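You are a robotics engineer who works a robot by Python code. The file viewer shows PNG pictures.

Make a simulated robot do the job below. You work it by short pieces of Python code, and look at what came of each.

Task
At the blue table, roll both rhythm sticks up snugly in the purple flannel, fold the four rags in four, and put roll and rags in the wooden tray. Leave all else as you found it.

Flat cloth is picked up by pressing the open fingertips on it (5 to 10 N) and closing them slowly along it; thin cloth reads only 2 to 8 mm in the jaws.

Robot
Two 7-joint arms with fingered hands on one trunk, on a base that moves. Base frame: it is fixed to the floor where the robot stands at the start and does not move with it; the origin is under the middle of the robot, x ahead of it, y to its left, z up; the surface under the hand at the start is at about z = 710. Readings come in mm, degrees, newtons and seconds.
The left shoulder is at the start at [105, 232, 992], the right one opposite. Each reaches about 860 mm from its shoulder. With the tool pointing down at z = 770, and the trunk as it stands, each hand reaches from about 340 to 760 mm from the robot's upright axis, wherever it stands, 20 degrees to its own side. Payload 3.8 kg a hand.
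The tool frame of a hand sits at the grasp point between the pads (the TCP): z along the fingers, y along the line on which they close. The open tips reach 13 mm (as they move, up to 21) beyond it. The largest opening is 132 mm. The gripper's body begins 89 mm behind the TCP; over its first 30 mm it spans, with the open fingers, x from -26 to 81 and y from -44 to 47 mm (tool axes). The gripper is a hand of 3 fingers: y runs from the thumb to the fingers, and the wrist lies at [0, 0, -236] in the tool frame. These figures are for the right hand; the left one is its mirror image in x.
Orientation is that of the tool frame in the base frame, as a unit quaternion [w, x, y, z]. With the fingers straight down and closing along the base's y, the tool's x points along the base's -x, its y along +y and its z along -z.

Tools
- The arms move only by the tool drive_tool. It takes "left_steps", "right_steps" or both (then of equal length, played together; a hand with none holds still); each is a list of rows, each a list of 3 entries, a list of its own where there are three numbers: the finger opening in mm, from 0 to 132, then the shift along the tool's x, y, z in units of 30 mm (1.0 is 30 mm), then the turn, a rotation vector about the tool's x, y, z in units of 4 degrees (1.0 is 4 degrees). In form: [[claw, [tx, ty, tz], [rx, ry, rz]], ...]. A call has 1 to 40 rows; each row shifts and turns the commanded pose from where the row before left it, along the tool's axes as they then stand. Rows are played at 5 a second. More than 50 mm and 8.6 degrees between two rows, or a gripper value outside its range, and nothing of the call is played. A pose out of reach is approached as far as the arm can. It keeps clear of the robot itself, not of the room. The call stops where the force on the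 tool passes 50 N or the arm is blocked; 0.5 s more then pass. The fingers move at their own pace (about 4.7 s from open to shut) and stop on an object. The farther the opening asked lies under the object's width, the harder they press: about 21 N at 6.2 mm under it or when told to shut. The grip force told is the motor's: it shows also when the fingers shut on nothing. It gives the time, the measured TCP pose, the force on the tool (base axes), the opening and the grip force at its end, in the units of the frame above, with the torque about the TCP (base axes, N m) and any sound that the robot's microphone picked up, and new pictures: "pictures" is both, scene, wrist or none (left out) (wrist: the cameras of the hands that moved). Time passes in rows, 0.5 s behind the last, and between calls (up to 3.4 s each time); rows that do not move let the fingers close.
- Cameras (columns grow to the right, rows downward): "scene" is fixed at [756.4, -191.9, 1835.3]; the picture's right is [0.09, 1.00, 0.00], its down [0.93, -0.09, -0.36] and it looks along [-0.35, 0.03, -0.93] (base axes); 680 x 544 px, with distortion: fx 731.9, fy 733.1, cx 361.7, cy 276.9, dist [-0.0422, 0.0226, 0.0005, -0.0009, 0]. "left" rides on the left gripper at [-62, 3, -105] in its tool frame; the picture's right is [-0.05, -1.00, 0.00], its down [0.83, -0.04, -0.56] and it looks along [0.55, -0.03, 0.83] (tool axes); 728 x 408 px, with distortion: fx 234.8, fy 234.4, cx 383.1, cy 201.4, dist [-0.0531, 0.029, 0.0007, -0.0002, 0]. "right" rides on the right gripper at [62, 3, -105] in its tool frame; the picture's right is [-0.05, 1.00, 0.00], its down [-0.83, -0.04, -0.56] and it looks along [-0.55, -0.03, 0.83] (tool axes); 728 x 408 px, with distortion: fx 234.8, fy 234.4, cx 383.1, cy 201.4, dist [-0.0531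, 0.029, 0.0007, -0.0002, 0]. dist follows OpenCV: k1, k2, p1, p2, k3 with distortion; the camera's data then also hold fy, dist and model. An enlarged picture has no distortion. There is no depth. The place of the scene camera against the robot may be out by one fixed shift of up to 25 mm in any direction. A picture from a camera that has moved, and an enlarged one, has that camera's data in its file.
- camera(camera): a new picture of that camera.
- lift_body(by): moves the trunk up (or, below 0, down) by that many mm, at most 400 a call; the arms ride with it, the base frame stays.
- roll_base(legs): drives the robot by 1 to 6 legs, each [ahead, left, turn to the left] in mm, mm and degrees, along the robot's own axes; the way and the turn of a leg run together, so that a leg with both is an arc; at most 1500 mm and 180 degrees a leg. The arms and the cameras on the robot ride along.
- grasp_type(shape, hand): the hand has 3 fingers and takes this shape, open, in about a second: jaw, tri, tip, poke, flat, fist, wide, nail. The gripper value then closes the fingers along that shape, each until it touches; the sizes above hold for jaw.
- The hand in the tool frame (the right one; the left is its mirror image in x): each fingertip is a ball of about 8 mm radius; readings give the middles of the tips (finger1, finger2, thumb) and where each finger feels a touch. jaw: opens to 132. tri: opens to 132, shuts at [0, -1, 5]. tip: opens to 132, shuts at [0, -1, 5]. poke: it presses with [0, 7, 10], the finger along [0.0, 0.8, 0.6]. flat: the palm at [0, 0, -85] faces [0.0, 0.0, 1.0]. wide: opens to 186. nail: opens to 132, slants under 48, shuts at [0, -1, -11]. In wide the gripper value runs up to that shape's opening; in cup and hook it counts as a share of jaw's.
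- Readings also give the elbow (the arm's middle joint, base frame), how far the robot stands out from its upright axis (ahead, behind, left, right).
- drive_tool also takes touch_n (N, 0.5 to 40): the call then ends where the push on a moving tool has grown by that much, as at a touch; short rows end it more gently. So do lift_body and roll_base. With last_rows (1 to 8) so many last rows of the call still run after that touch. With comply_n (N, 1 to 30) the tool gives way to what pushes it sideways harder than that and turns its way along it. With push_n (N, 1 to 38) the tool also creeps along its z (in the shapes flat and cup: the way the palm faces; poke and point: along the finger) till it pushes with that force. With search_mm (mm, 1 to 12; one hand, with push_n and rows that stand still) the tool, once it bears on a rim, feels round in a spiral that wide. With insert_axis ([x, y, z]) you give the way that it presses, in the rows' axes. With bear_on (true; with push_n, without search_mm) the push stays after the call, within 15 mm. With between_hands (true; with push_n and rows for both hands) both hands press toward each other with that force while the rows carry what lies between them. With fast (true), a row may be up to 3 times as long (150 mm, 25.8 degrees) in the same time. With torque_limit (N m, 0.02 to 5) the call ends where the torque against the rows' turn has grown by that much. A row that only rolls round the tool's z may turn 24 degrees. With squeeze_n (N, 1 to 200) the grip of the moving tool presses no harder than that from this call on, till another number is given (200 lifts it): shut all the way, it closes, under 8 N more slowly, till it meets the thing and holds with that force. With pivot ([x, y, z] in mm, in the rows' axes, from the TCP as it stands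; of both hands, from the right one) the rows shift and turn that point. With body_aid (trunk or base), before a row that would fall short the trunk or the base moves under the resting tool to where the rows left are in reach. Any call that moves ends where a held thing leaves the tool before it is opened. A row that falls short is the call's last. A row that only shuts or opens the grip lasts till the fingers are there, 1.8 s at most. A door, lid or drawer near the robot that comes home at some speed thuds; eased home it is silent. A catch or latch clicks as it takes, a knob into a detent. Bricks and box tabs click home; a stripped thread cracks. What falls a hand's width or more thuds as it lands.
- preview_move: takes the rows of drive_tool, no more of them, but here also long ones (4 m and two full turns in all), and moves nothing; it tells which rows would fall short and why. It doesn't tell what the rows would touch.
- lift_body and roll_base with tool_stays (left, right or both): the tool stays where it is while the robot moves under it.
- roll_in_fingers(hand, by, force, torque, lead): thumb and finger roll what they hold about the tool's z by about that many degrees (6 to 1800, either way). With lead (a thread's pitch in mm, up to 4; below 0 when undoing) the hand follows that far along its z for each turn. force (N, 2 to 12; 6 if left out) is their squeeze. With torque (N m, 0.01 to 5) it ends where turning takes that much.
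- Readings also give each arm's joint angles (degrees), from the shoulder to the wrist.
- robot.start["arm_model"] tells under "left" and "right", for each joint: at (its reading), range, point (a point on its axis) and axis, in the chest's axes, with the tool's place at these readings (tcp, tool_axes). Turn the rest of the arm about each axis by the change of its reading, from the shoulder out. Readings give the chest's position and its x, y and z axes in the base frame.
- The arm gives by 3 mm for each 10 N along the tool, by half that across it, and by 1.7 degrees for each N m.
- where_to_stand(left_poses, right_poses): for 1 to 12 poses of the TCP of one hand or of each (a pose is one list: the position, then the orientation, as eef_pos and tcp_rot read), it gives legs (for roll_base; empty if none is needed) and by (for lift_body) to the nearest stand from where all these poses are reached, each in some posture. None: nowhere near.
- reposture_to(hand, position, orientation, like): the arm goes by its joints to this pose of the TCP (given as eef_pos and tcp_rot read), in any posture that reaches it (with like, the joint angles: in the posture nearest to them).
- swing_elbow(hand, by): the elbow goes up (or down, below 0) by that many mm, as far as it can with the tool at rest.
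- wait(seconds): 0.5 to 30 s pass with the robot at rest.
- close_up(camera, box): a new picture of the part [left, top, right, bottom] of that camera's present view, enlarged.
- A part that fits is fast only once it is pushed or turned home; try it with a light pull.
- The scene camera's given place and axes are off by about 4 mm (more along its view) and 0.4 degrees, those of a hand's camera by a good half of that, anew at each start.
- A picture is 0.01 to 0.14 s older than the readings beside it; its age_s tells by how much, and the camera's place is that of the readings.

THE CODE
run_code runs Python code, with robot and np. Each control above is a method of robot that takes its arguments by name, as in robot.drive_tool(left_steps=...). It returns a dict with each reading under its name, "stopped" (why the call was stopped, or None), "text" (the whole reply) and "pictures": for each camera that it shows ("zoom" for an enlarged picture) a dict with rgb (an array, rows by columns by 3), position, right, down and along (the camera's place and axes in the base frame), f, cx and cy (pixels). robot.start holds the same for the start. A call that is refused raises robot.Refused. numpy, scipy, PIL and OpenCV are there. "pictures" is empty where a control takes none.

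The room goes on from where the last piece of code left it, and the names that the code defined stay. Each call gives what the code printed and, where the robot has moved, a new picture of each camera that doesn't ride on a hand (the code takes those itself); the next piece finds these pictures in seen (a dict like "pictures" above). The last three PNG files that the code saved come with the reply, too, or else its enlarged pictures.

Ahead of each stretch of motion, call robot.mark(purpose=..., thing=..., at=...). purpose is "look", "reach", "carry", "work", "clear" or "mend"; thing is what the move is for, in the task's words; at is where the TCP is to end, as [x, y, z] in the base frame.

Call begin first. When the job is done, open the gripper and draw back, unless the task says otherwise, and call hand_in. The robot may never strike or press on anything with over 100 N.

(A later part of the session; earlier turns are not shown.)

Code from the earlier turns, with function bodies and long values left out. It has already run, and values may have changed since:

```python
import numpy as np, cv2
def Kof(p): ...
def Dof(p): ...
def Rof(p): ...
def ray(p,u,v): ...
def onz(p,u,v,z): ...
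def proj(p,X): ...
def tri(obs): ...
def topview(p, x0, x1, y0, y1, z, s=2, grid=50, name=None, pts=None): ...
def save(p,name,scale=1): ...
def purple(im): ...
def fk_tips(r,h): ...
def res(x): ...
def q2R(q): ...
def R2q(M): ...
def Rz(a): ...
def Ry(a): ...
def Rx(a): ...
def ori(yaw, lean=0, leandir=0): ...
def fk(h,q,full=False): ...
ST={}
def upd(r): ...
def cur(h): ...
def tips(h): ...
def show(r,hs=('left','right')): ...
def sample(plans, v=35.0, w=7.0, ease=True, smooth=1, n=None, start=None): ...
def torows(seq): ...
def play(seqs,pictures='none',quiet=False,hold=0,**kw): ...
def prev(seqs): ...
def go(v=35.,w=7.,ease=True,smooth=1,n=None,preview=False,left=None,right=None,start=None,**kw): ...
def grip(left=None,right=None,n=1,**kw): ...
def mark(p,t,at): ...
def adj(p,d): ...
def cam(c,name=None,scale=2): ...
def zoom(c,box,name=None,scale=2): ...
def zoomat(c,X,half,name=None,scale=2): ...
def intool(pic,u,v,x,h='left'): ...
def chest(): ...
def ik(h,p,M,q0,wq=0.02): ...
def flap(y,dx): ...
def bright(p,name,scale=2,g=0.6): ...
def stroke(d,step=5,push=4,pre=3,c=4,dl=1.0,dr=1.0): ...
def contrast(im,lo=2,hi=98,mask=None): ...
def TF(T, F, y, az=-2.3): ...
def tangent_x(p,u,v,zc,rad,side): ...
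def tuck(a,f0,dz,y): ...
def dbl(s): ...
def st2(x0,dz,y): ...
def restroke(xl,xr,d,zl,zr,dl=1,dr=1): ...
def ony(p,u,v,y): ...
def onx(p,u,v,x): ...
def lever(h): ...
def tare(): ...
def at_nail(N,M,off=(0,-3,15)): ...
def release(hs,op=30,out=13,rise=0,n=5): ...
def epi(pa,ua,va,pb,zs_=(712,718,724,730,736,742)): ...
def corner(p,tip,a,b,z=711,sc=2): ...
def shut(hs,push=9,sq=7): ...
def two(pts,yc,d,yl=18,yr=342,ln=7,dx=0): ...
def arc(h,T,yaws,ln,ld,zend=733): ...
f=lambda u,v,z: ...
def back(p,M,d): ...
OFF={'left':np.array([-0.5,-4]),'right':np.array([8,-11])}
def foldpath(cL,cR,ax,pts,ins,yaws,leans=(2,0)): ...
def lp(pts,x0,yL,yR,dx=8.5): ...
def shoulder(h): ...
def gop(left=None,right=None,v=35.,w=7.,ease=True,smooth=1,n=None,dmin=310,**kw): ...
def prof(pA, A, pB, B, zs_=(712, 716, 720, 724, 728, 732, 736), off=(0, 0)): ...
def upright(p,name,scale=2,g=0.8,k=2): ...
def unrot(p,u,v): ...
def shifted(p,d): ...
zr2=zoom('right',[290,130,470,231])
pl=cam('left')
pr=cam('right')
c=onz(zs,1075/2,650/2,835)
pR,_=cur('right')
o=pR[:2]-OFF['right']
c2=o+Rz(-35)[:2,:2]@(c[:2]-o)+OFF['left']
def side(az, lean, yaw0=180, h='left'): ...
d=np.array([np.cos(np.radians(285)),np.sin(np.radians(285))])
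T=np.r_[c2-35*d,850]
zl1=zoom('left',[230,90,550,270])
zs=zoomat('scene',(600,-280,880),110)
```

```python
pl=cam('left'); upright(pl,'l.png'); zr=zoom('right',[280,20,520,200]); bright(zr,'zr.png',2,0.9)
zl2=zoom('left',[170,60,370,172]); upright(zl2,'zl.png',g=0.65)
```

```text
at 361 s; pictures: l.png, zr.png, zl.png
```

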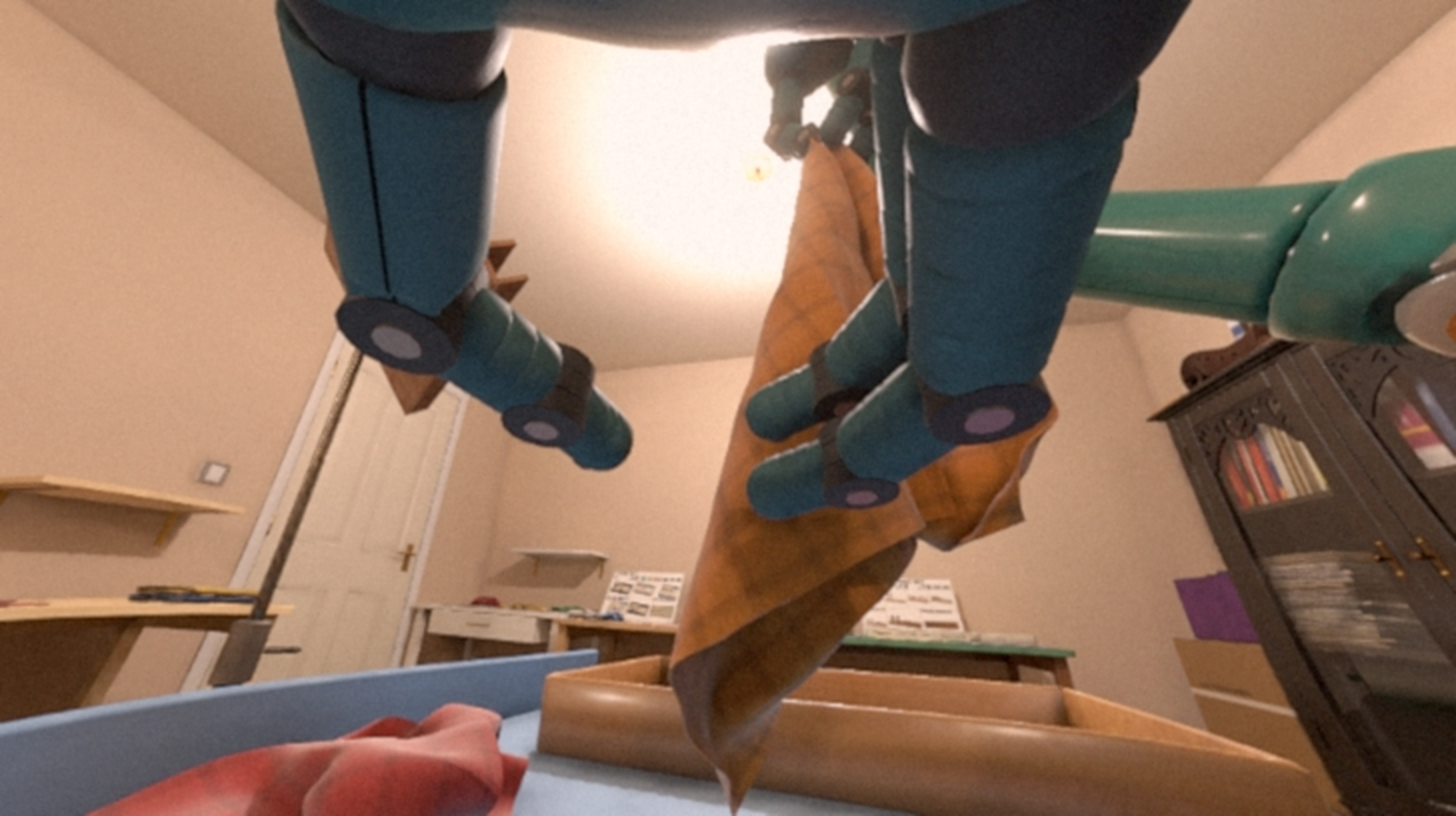

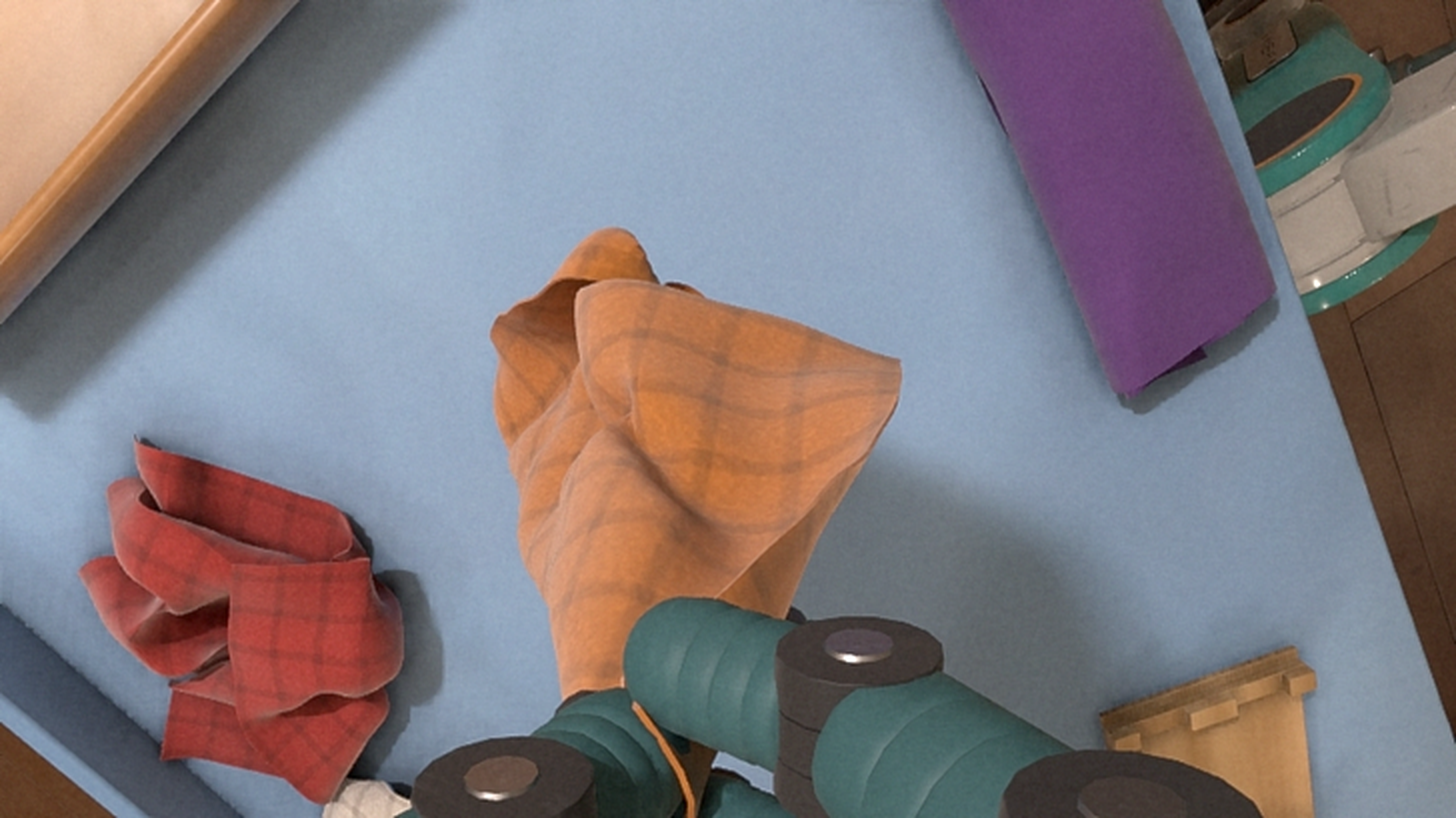

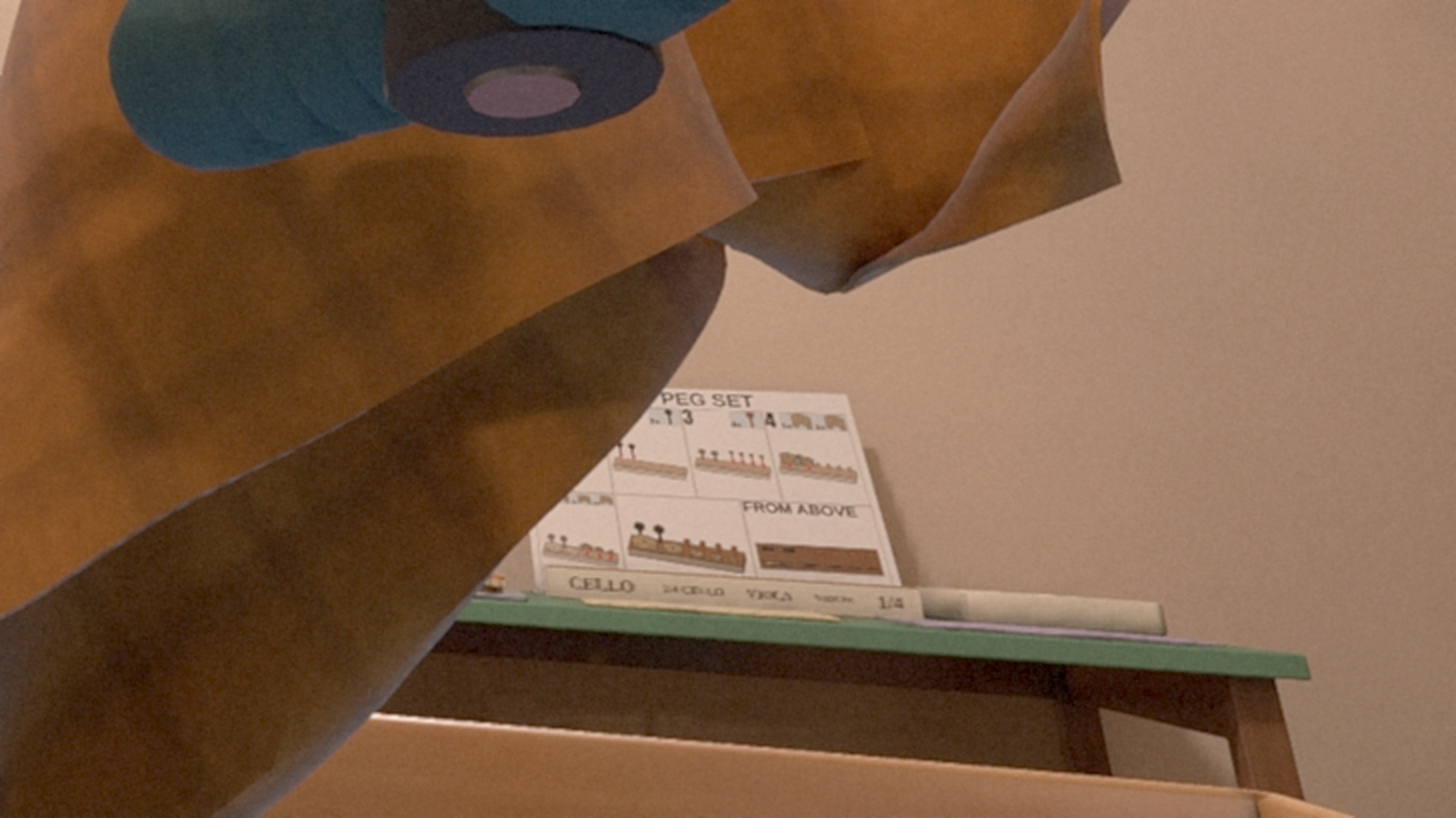

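```python
zsL=shifted(zs,(-0.5,-4,0))
for a in ((757,198),(870,158),(1122,181),(835,292)):
    for b in ((372,338),(460,108),(511,245),(520,422),(380,358)):
        X,e=tri([(zl2,*unrot(zl2,*a)),(zsL,b[0]/2,b[1]/2)])
        if e[0]<5: print(a,b,X.round(),e, round(np.linalg.norm(X-np.array([576.5,-339,1055]))))
z3=zoomat('scene',(560,-345,850),55); bright(z3,'zs.png',2,0.6)
```

```text
(757, 198) (520, 422) [ 569. -315.  837.] [0.4, 0.4] 220
(757, 198) (380, 358) [ 560. -338.  842.] [3.7, 3.7] 214
(870, 158) (372, 338) [ 553. -338.  845.] [0.3, 0.3] 211
(870, 158) (380, 358) [ 555. -337.  845.] [1.9, 1.9] 211
(1122, 181) (511, 245) [ 539. -315.  839.] [0.6, 0.6] 221
(835, 292) (372, 338) [ 554. -341.  833.] [3.2, 3.2] 223
(835, 292) (520, 422) [ 565. -315.  829.] [2.2, 2.2] 228
(835, 292) (380, 358) [ 556. -339.  833.] [1.6, 1.6] 223
at 361 s; pictures: zs.png
```

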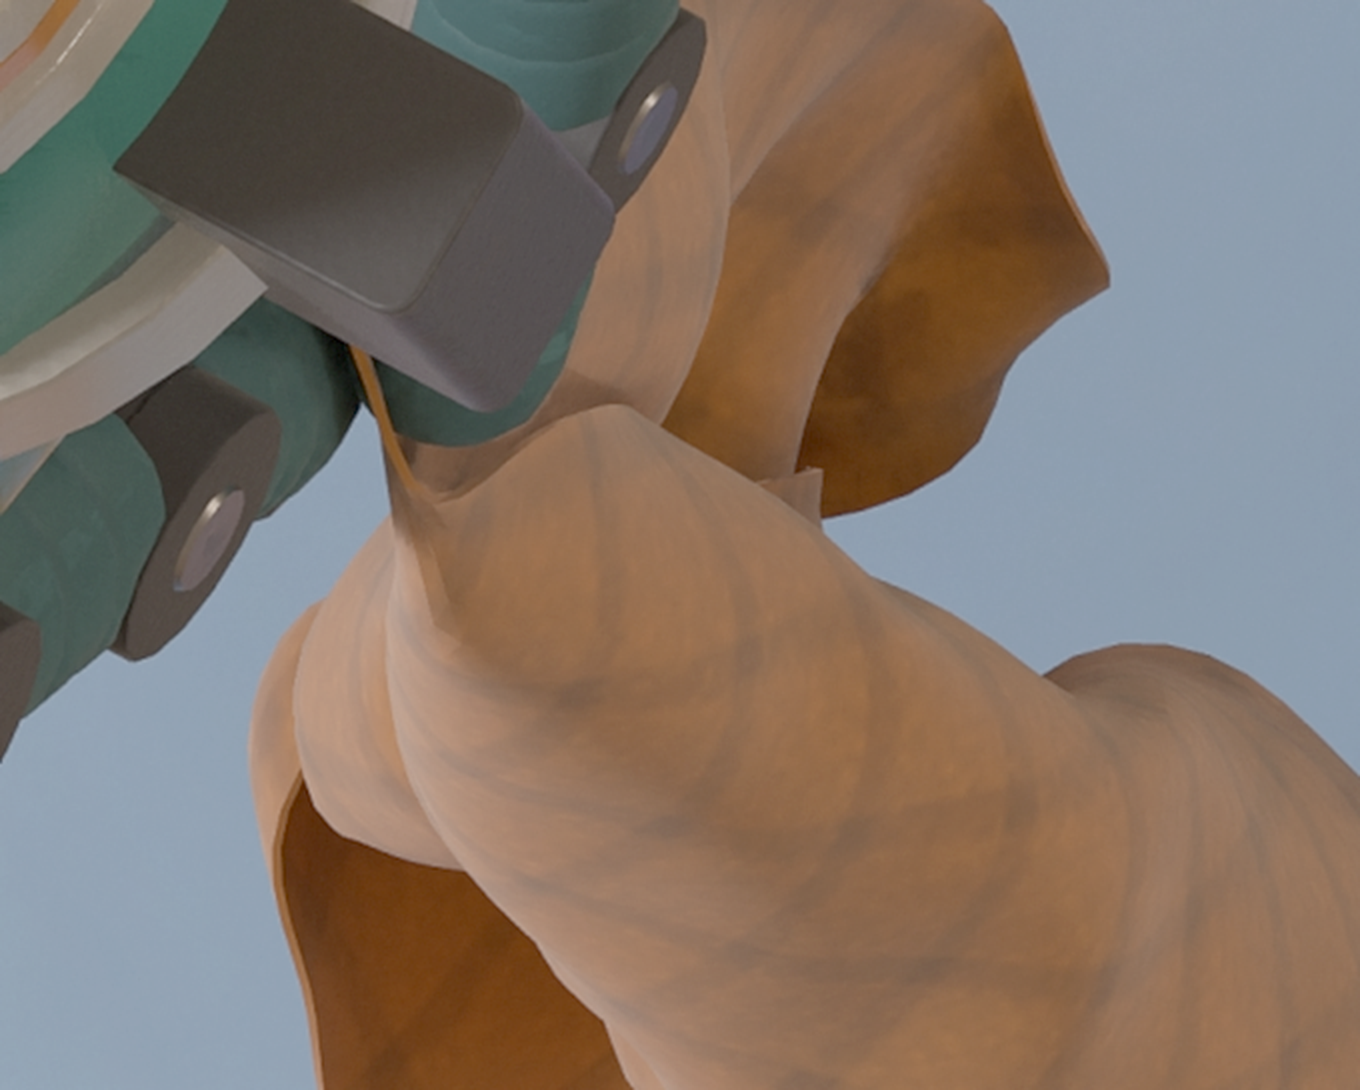

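```python
mark('mend','orange rag',(589,-292,854))
r=gop(left=[((589,-290,855),side(276,80),20,14)],right=[((630,-370,1060),ori(125,0,0),0,14)],w=5)
print(ST['left_elbow'])
zl1=zoom('left',[270,120,510,255]); upright(zl1,'zl.png',g=0.7); zs=zoomat('scene',(605,-330,850),70); bright(zs,'zs.png',2,0.7)
```

```text
t 362.5 stopped: None
  left [ 588.9 -289.4  854.7] yaw -173.9 z [ 0.1  -0.98 -0.17] F [0.7, -0.5, -0.8] gap 20.2 gf 0.2 q [96, 67, -70, 122, -40, 8, 27]
  right [ 629.6 -370.1 1059.9] yaw 124.6 z [-0.   -0.01 -1.  ] F [0.0, -0.4, -0.1] gap 0.0 gf 7.2 q [161, 62, -92, 81, -56, 108, 110]
  | left joints allow a turn about the tool's z of: [230.0, -250.0]
  | right joints allow a turn about the tool's z of: [60.0, -280.0]
  | stops so far: 1
[469.0, 223.0, 933.8]
at 364 s; pictures: scene, zl.png, zs.png
```

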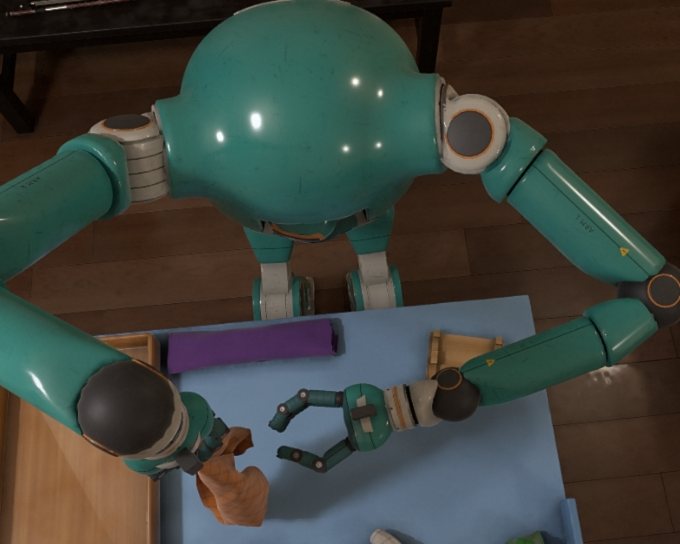

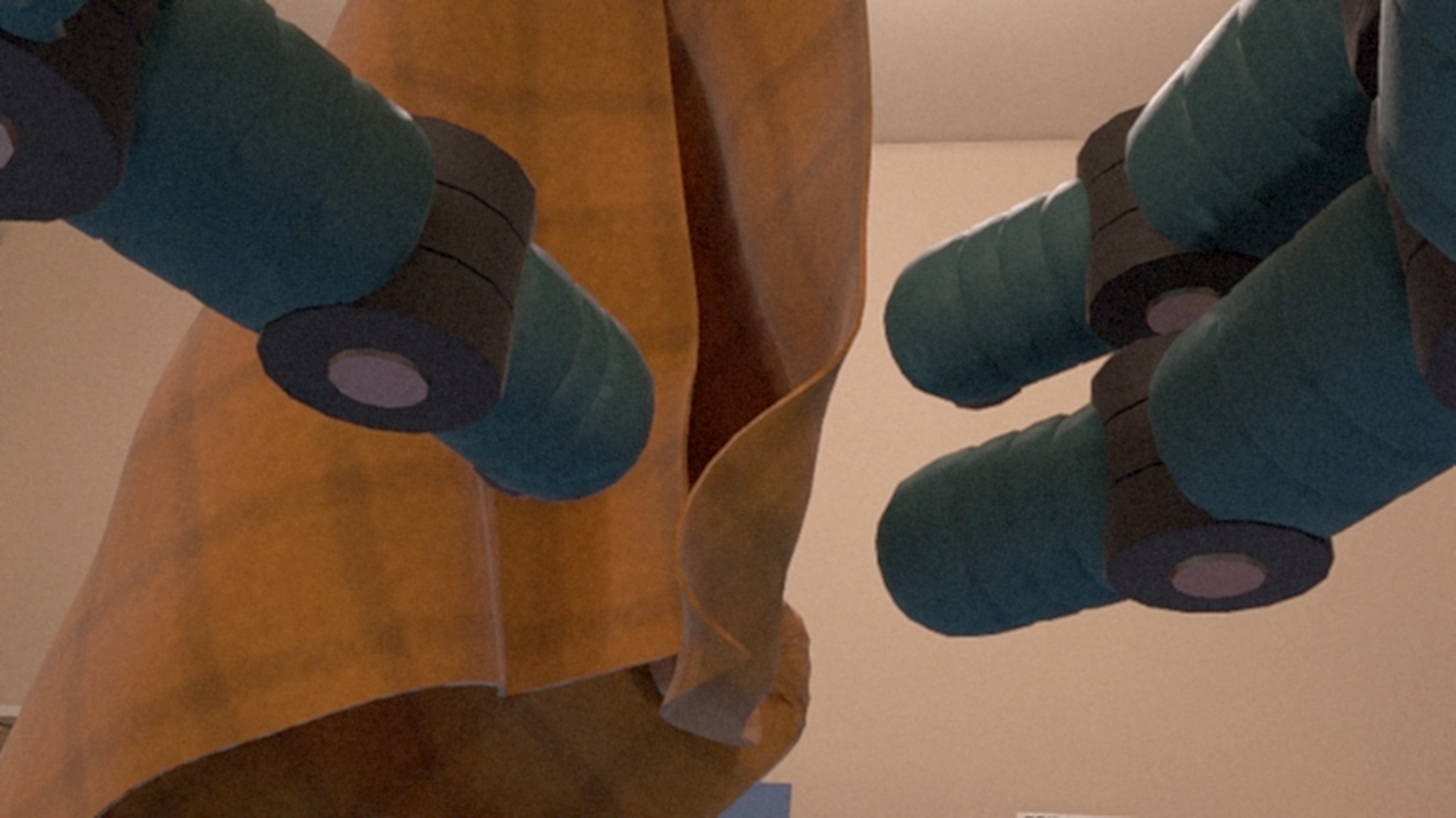

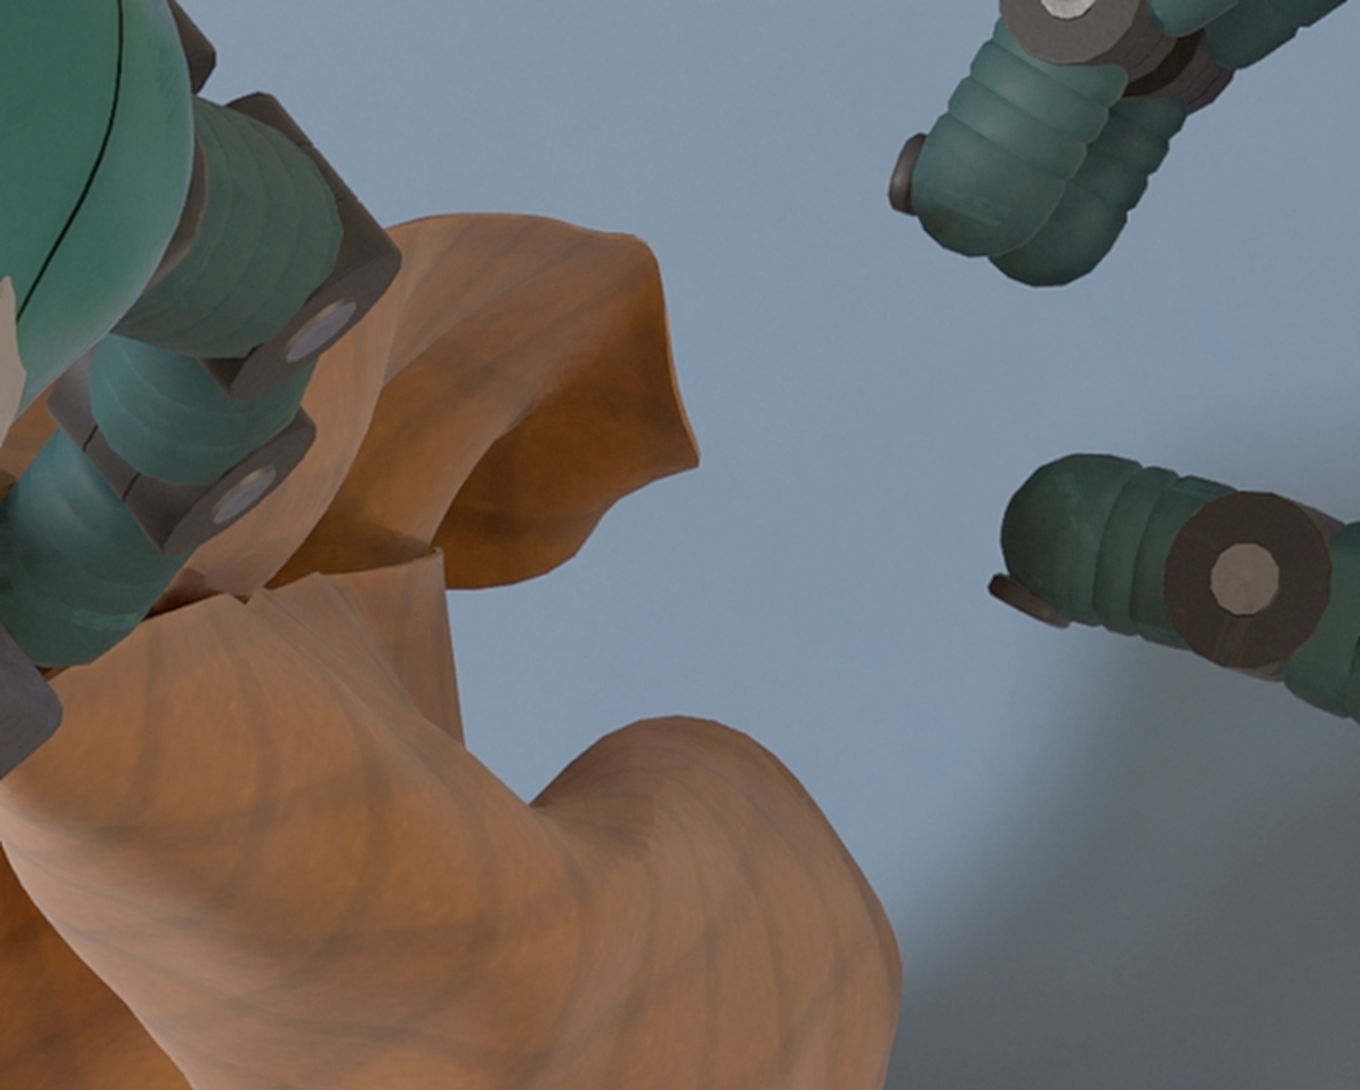

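View /workdir/runs/start0/helper.py

```text
     1	
     2	import numpy as np, cv2
     3	from PIL import Image, ImageDraw
     4	from scipy.spatial.transform import Rotation as Rot
     5	def Kof(p):
     6	    return np.array([[p['f'],0,p['cx']],[0,p.get('fy',p['f']),p['cy']],[0,0,1.]])
     7	def Dof(p):
     8	    return np.array(p['dist'],float) if 'dist' in p and p['dist'] is not None else np.zeros(5)
     9	def Rof(p):
    10	    return np.array([p['right'],p['down'],p['along']],float)
    11	def ray(p,u,v):
    12	    n=cv2.undistortPointsIter(np.array([[[u,v]]],float),Kof(p),Dof(p),None,None,(cv2.TERM_CRITERIA_COUNT|cv2.TERM_CRITERIA_EPS,50,1e-9))[0,0]
    13	    d=Rof(p).T@np.array([n[0],n[1],1.]); return np.array(p['position'],float),d/np.linalg.norm(d)
    14	def onz(p,u,v,z):
    15	    o,d=ray(p,u,v); return o+d*(z-o[2])/d[2]
    16	def proj(p,X):
    17	    X=np.atleast_2d(np.array(X,float)); c=(X-p['position'])@Rof(p).T
    18	    zz=np.where(c[:,2]>1,c[:,2],np.nan)
    19	    x=c[:,0]/zz;y=c[:,1]/zz;r2=x*x+y*y;k1,k2,p1,p2,k3=Dof(p)
    20	    s=1+k1*r2+k2*r2*r2+k3*r2**3
    21	    xd=x*s+2*p1*x*y+p2*(r2+2*x*x); yd=y*s+p1*(r2+2*y*y)+2*p2*x*y
    22	    K=Kof(p); return np.stack([K[0,0]*xd+K[0,2],K[1,1]*yd+K[1,2]],1)
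    23	def tri(obs):
    24	    A=np.zeros((3,3));b=np.zeros(3);rs=[]
    25	    for p,u,v in obs:
    26	        o,d=ray(p,u,v);M=np.eye(3)-np.outer(d,d);A+=M;b+=M@o;rs.append((o,M))
    27	    X=np.linalg.solve(A,b); return X,[round(float(np.linalg.norm(M@(X-o))),1) for o,M in rs]
    28	def topview(p,x0,x1,y0,y1,z,s=2,grid=50,name=None,pts=None):
    29	    # rows: x grows downward; columns: y grows to the right (as the scene camera)
    30	    xs=x0+(np.arange(int((x1-x0)*s))+.5)/s; ys=y0+(np.arange(int((y1-y0)*s))+.5)/s
    31	    Y,X=np.meshgrid(ys,xs); uv=proj(p,np.stack([X.ravel(),Y.ravel(),np.full(X.size,z)],1))
    32	    uv=np.nan_to_num(uv,nan=-10).astype(np.float32).reshape(X.shape+(2,))
    33	    im=cv2.remap(np.ascontiguousarray(p['rgb']),uv[...,0],uv[...,1],cv2.INTER_CUBIC)
    34	    if name:
    35	        I=Image.fromarray(im);D=ImageDraw.Draw(I,'RGBA')
    36	        if grid:
    37	            for x in range(int(np.ceil(x0/grid)*grid),int(x1),grid):
    38	                D.line([(0,(x-x0)*s),(I.width,(x-x0)*s)],fill=(255,255,255,70));D.text((2,(x-x0)*s),str(x),fill=(255,255,0,255),font_size=14)
    39	            for y in range(int(np.ceil(y0/grid)*grid),int(y1),grid):
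    40	                D.line([((y-y0)*s,0),((y-y0)*s,I.height)],fill=(255,255,255,70));D.text(((y-y0)*s+2,2),str(y),fill=(255,255,0,255),font_size=14)
    41	        if pts is not None:
    42	            for q in pts:
    43	                cx,cy=(q[1]-y0)*s,(q[0]-x0)*s; D.ellipse([cx-4,cy-4,cx+4,cy+4],outline=(0,255,0,255),width=2)
    44	        I.save(name)
    45	    return im
    46	def save(p,name,scale=1):
    47	    im=Image.fromarray(p['rgb'])
    48	    if scale!=1: im=im.resize((int(im.width*scale),int(im.height*scale)),Image.LANCZOS)
    49	    im.save(name)
    50	
    51	def q2R(q): return Rot.from_quat([q[1],q[2],q[3],q[0]]).as_matrix()
    52	def R2q(M):
    53	    q=Rot.from_matrix(M).as_quat(); return [float(q[3]),float(q[0]),float(q[1]),float(q[2])]
    54	def Rz(a): return Rot.from_euler('z',a,degrees=True).as_matrix()
    55	def Ry(a): return Rot.from_euler('y',a,degrees=True).as_matrix()
    56	def Rx(a): return Rot.from_euler('x',a,degrees=True).as_matrix()
    57	def ori(yaw,lean=0,leandir=0):
    58	    # tool down; tool y (thumb->fingers) heads along azimuth yaw; then the tips lean by `lean` deg toward azimuth leandir
    59	    y=np.array([np.cos(np.radians(yaw)),np.sin(np.radians(yaw)),0]); z=np.array([0,0,-1.]); M=np.stack([np.cross(y,z),y,z],1)
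    60	    d=np.array([np.cos(np.radians(leandir)),np.sin(np.radians(leandir)),0]); ax=np.cross(z,d)
    61	    return Rot.from_rotvec(ax*np.radians(lean)).as_matrix()@M
    62	
    63	ST={}
    64	def upd(r):
    65	    for k,v in r.items():
    66	        if k not in('pictures',): ST[k]=v
    67	    return r
    68	def cur(h): return np.array(ST[h+'_eef_pos'],float),q2R(ST[h+'_tcp_rot'])
    69	def tips(h):
    70	    p,M=cur(h); return p+np.array(ST[h+'_fingertips'])@M.T
    71	CL={'left':132.,'right':132.}
    72	def show(r,hs=('left','right')):
    73	    print('t',r.get('time'),'stopped:',r.get('stopped'))
    74	    for h in hs:
    75	        if h+'_eef_pos' not in r: continue
    76	        p,M=cur(h)
    77	        print(' ',h,p,'yaw %.1f'%np.degrees(np.arctan2(M[1,1],M[0,1])),'z',M[:,2].round(2),'F',r.get(h+'_force'),'gap',r.get(h+'_finger_gap'),'gf',r.get(h+'_gripper_force'),'q',np.round(r.get(h+'_joint angles')).astype(int).tolist())
    78	    known=('time:','left_eef','left_tcp','left_force:','left_ft','left_finger_gap','left_gripper','left_shape','left_fingertips','left_joint','left_elbow','right_eef','right_tcp','right_force:','right_ft','right_finger_gap','right_gripper','right_shape','right_fingertips','right_joint','right_elbow','trunk travel','stands out','chest ','robot x')
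    79	    for l in r['text'].split('\n'):
    80	        if l.strip() and not l.startswith(known): print('  |',l)
    81	def sample(plans,v=35.,w=7.,ease=True,smooth=1,n=None,start=None):
    82	    # plans: {hand:[(pos,R,claw[,v]),...]} with equally many waypoints; None keeps the value before
    83	    W={}
    84	    for h,wp in plans.items():
    85	        p,M=(start[h] if start and h in start else cur(h)); L=[(p,M,CL[h],v)]
    86	        for q in wp:
    87	            q=list(q)+[None]*(4-len(q))
    88	            L.append((L[-1][0] if q[0] is None else np.array(q[0],float),L[-1][1] if q[1] is None else q[1],L[-1][2] if q[2] is None else q[2],v if q[3] is None else q[3]))
    89	        W[h]=L
    90	    m=len(next(iter(W.values())))-1; T=[0]
    91	    for i in range(m):
    92	        d=1e-3
    93	        for L in W.values():
    94	            d=max(d,np.linalg.norm(L[i+1][0]-L[i][0])/L[i+1][3],np.degrees(Rot.from_matrix(L[i][1].T@L[i+1][1]).magnitude())/w)
    95	        T.append(T[-1]+d)
    96	    T=np.array(T); N=n or max(1,int(np.ceil(T[-1]))+(1 if ease and T[-1]>1.5 else 0))
    97	    wt=np.ones(N)
    98	    if ease and N>2: wt[0]=wt[-1]=.5
    99	    ts=np.r_[0,np.cumsum(wt)]/wt.sum()*T[-1]; out={}
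   100	    for h,L in W.items():
   101	        ps=[];Ms=[];cs=[]
   102	        for t in ts:
   103	            i=min(m-1,np.searchsorted(T,t,side='right')-1); f=min(1,(t-T[i])/(T[i+1]-T[i]))
   104	            ps.append(L[i][0]*(1-f)+L[i+1][0]*f); Ms.append(L[i][1]@Rot.from_rotvec(Rot.from_matrix(L[i][1].T@L[i+1][1]).as_rotvec()*f).as_matrix()); cs.append(L[min(m,np.searchsorted(T,t-1e-9))][2])
   105	        ps=np.array(ps)
   106	        for _ in range(smooth if m>1 else 0):
   107	            ps[1:-1]=.25*ps[:-2]+.5*ps[1:-1]+.25*ps[2:]
   108	        out[h]=list(zip(ps,Ms,cs))
   109	    return out
   110	def torows(seq):
   111	    rows=[]
   112	    for (p0,M0,_),(p1,M1,c) in zip(seq[:-1],seq[1:]):
   113	        rows.append([float(c),(M0.T@(p1-p0)/30).tolist(),(np.degrees(Rot.from_matrix(M0.T@M1).as_rotvec())/4).tolist()])
   114	    return rows
   115	def play(seqs,pictures='none',quiet=False,hold=0,**kw):
   116	    rows={h:torows(s) for h,s in seqs.items()}
   117	    for h in rows: rows[h]+=[[rows[h][-1][0],[0,0,0],[0,0,0]]]*hold
   118	    N=len(next(iter(rows.values())))
   119	    for a in range(0,N,40):
   120	        args={h+'_steps':rr[a:a+40] for h,rr in rows.items()}
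   121	        r=upd(robot.drive_tool(**args,**({'pictures':pictures} if pictures!='none' else {}),**kw))
   122	        for h in rows: CL[h]=args[h+'_steps'][-1][0]
   123	        if r['stopped']: break
   124	    if not quiet:
   125	        show(r,list(seqs))
   126	        for h,s in seqs.items():
   127	            e=cur(h)[0]-s[-1][0]; a=np.degrees(Rot.from_matrix(cur(h)[1].T@s[-1][1]).magnitude())
   128	            if np.linalg.norm(e)>1.5 or a>1: print('  err',h,e.round(1),round(a,1))
   129	    return r
   130	def prev(seqs):
   131	    rows={h+'_steps':torows(s) for h,s in seqs.items()}
   132	    r=robot.preview_move(**rows); print('preview:',r['text'][:900]); return r
   133	def go(v=35.,w=7.,ease=True,smooth=1,n=None,preview=False,left=None,right=None,start=None,**kw):
   134	    plans={h:p for h,p in (('left',left),('right',right)) if p is not None}
   135	    s=sample(plans,v,w,ease,smooth,n,start)
   136	    return prev(s) if preview else play(s,**kw)
   137	def grip(left=None,right=None,n=1,**kw):
   138	    a={}
   139	    for h,c in (('left',left),('right',right)):
   140	        if c is not None: a[h+'_steps']=[[float(c),[0,0,0],[0,0,0]]]*n; CL[h]=c
   141	    r=upd(robot.drive_tool(**a,**kw)); show(r,[k[:-6] for k in a]); return r
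   142	def mark(p,t,at): robot.mark(purpose=p,thing=t,at=[float(round(x,1)) for x in at])
   143	def adj(p,d):
   144	    q=dict(p); Rm=Rot.from_rotvec(np.radians(d[3:6])).as_matrix(); q['position']=p['position']+d[:3]
   145	    for k in ['right','down','along']: q[k]=Rm@p[k]
   146	    return q
   147	def cam(c,name=None,scale=2):
   148	    p=robot.camera(camera=c)['pictures'][c]
   149	    if name: save(p,name,scale)
   150	    return adj(p,DS) if c=='scene' else p
   151	def zoom(c,box,name=None,scale=2):
   152	    z=robot.close_up(camera=c,box=[int(b) for b in box])['pictures']['zoom']
   153	    if name: save(z,name,scale)
   154	    return adj(z,DS) if c=='scene' else z
   155	def zoomat(c,X,half,name=None,scale=2):
   156	    p=cam(c); H,W=p['rgb'].shape[:2]; u,v=proj(p,X)[0]; d=(np.array(X)-p['position'])@p['along']; w=min(W/2,half*p['f']/d); h=w*H/W
   157	    u=np.clip(u,w,W-w); v=np.clip(v,h,H-h)
   158	    return zoom(c,[u-w,v-h,u+w,v+h],name,scale)
   159	
```

```python
pl=cam('left'); upright(pl,'a.png',2,0.8)
zl1=zoomat('left',(594,-328,839),60); upright(zl1,'b.png',2,0.8)
zs=zoomat('scene',(600,-340,850),130,'c.png')
print(cur('left'),tips('left'))
```

```text
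(array([ 588.9, -289.4,  854.7]), array([[ 0.02314154, -0.99428658,  0.1042049 ],
       [-0.17231012, -0.1066398 , -0.97925338],
       [ 0.98477088,  0.00470587, -0.17379345]])) [[ 571.84853166 -294.14754131  841.88133084]
 [ 572.12763391 -298.49905643  865.9922499 ]
 [ 607.95745283 -291.77801394  853.6329755 ]]
at 365 s; pictures: a.png, b.png, c.png
```

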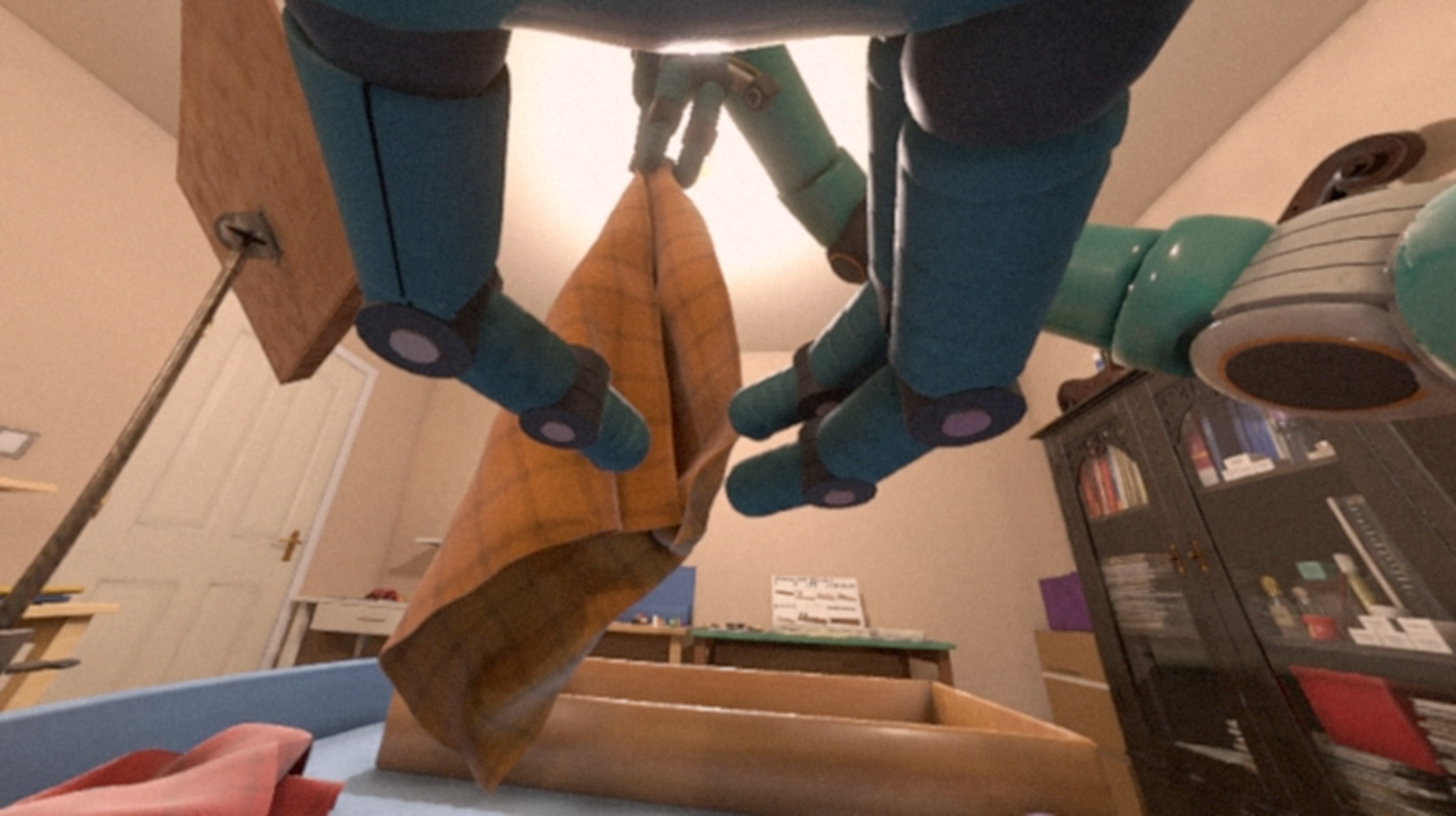

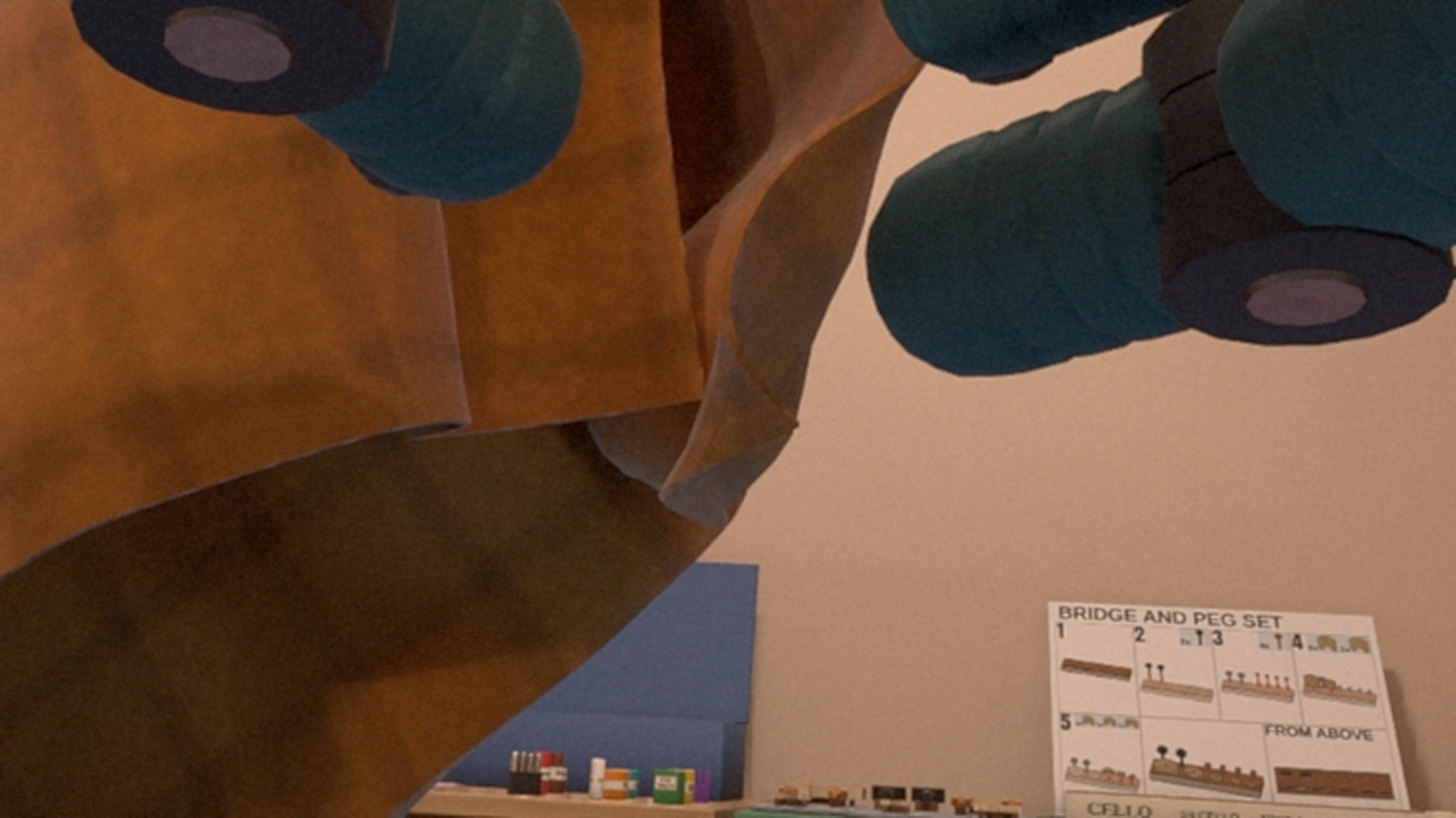

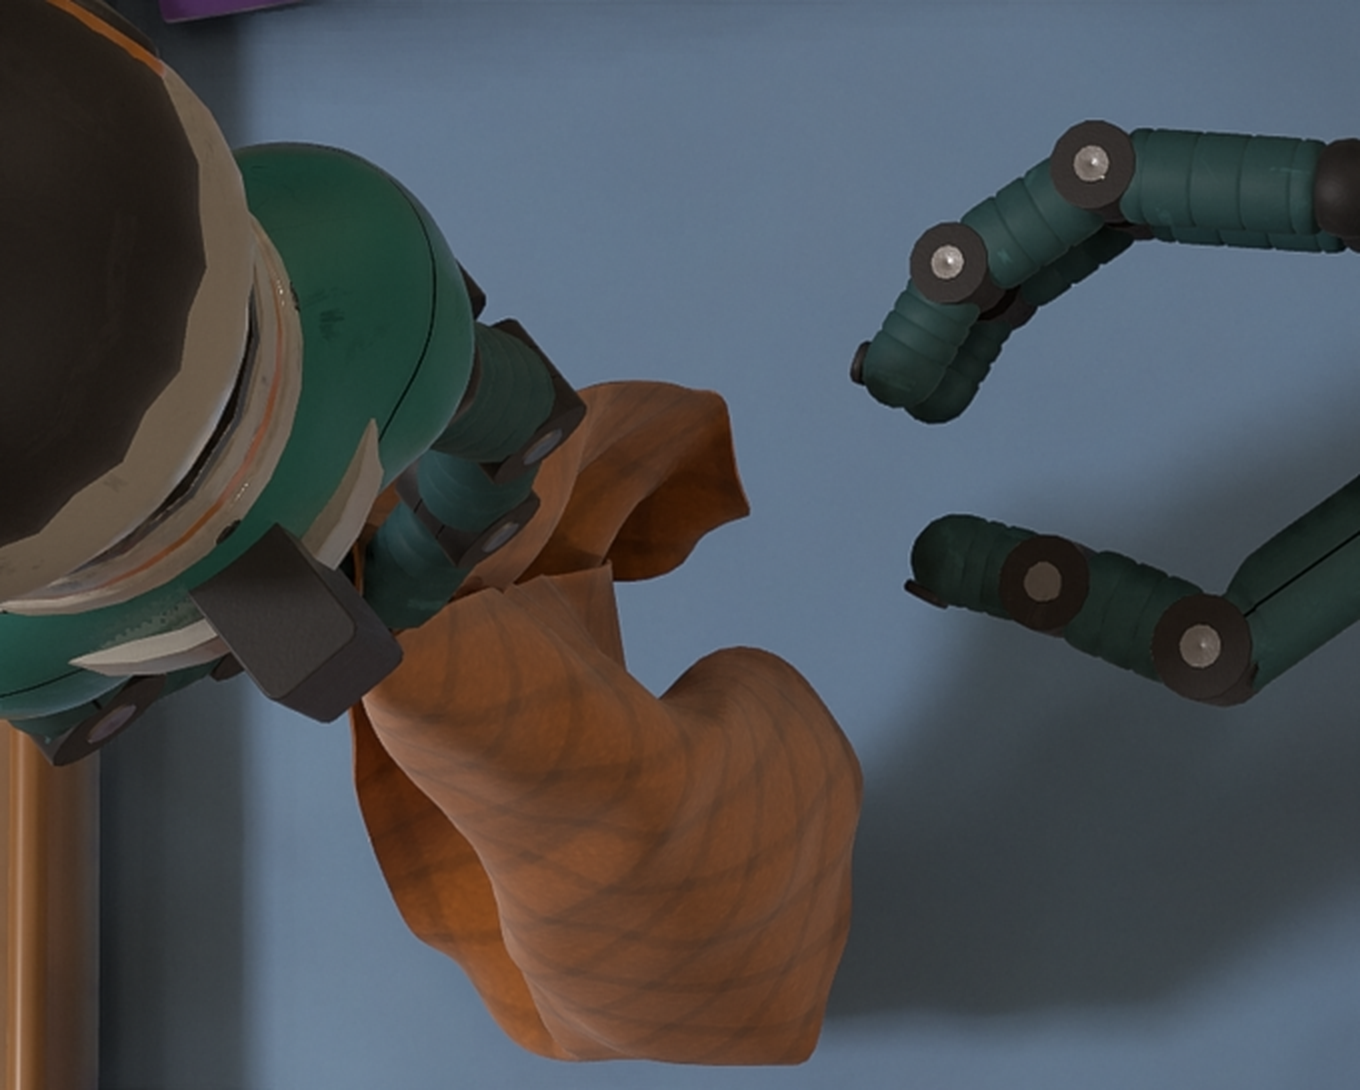

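```python
S=shifted(zs,(-0.5,-4,0))
for a in [(663,497),(797,425),(722,527),(725,300),(920,65),(703,400)]:
    for b in [(750,515),(718,390),(610,565),(690,560)]:
        X,e=tri([(zl1,*unrot(zl1,*a)),(S,b[0]/2,b[1]/2)])
        if e[0]<4: print(a,b,X.round(1),e)
```

```text
(663, 497) (750, 515) [ 595.8 -333.3  832.1] [3.5, 3.5]
(663, 497) (610, 565) [ 601.7 -360.7  835.4] [2.1, 2.1]
(663, 497) (690, 560) [ 600.6 -345.7  833.3] [0.7, 0.7]
(797, 425) (750, 515) [ 590.6 -333.3  837.6] [2.6, 2.6]
(722, 527) (750, 515) [ 593.1 -334.1  829.6] [1.1, 1.1]
(722, 527) (610, 565) [ 598.4 -361.6  832.5] [0.7, 0.7]
(722, 527) (690, 560) [ 597.7 -346.5  830.6] [1.9, 1.9]
(725, 300) (750, 515) [ 594.8 -331.7  848.3] [0.1, 0.1]
(725, 300) (610, 565) [ 600.3 -358.2  854.4] [2.1, 2.1]
(725, 300) (690, 560) [ 599.4 -343.6  850.8] [3.1, 3.1]
(920, 65) (718, 390) [ 576.2 -333.4  871.6] [1.8, 1.8]
(703, 400) (750, 515) [ 594.9 -332.6  840. ] [1.4, 1.4]
(703, 400) (610, 565) [ 600.5 -359.6  844.6] [0.4, 0.4]
(703, 400) (690, 560) [ 599.6 -344.8  841.7] [1.6, 1.6]
at 365 s; pictures: none, as the robot has not moved
```

```python
mark('reach','orange rag (second corner)',(591,-339,849))
r=gop(left=[((590,-315,851),side(276,80),20),((591,-339,849),side(276,80),20)],v=18,touch_n=None) if False else gop(left=[((590,-315,851),side(276,80),20),((591,-339,849),side(276,80),20)],v=18)
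zl2=zoomat('left',cur('left')[0]+[0,-5,0],55); upright(zl2,'b.png',2,0.8)
zs=zoomat('scene',(600,-340,850),100,'c.png')
```

```text
t 366.4 stopped: None
  left [ 590.9 -339.1  849.1] yaw -174.3 z [ 0.1  -0.98 -0.17] F [0.8, -0.3, -0.9] gap 20.2 gf 0.0 q [104, 59, -78, 118, -41, 2, 29]
  | left joints allow a turn about the tool's z of: [240.0, -260.0]
  | stops so far: 1
at 367 s; pictures: scene, b.png, c.png
```

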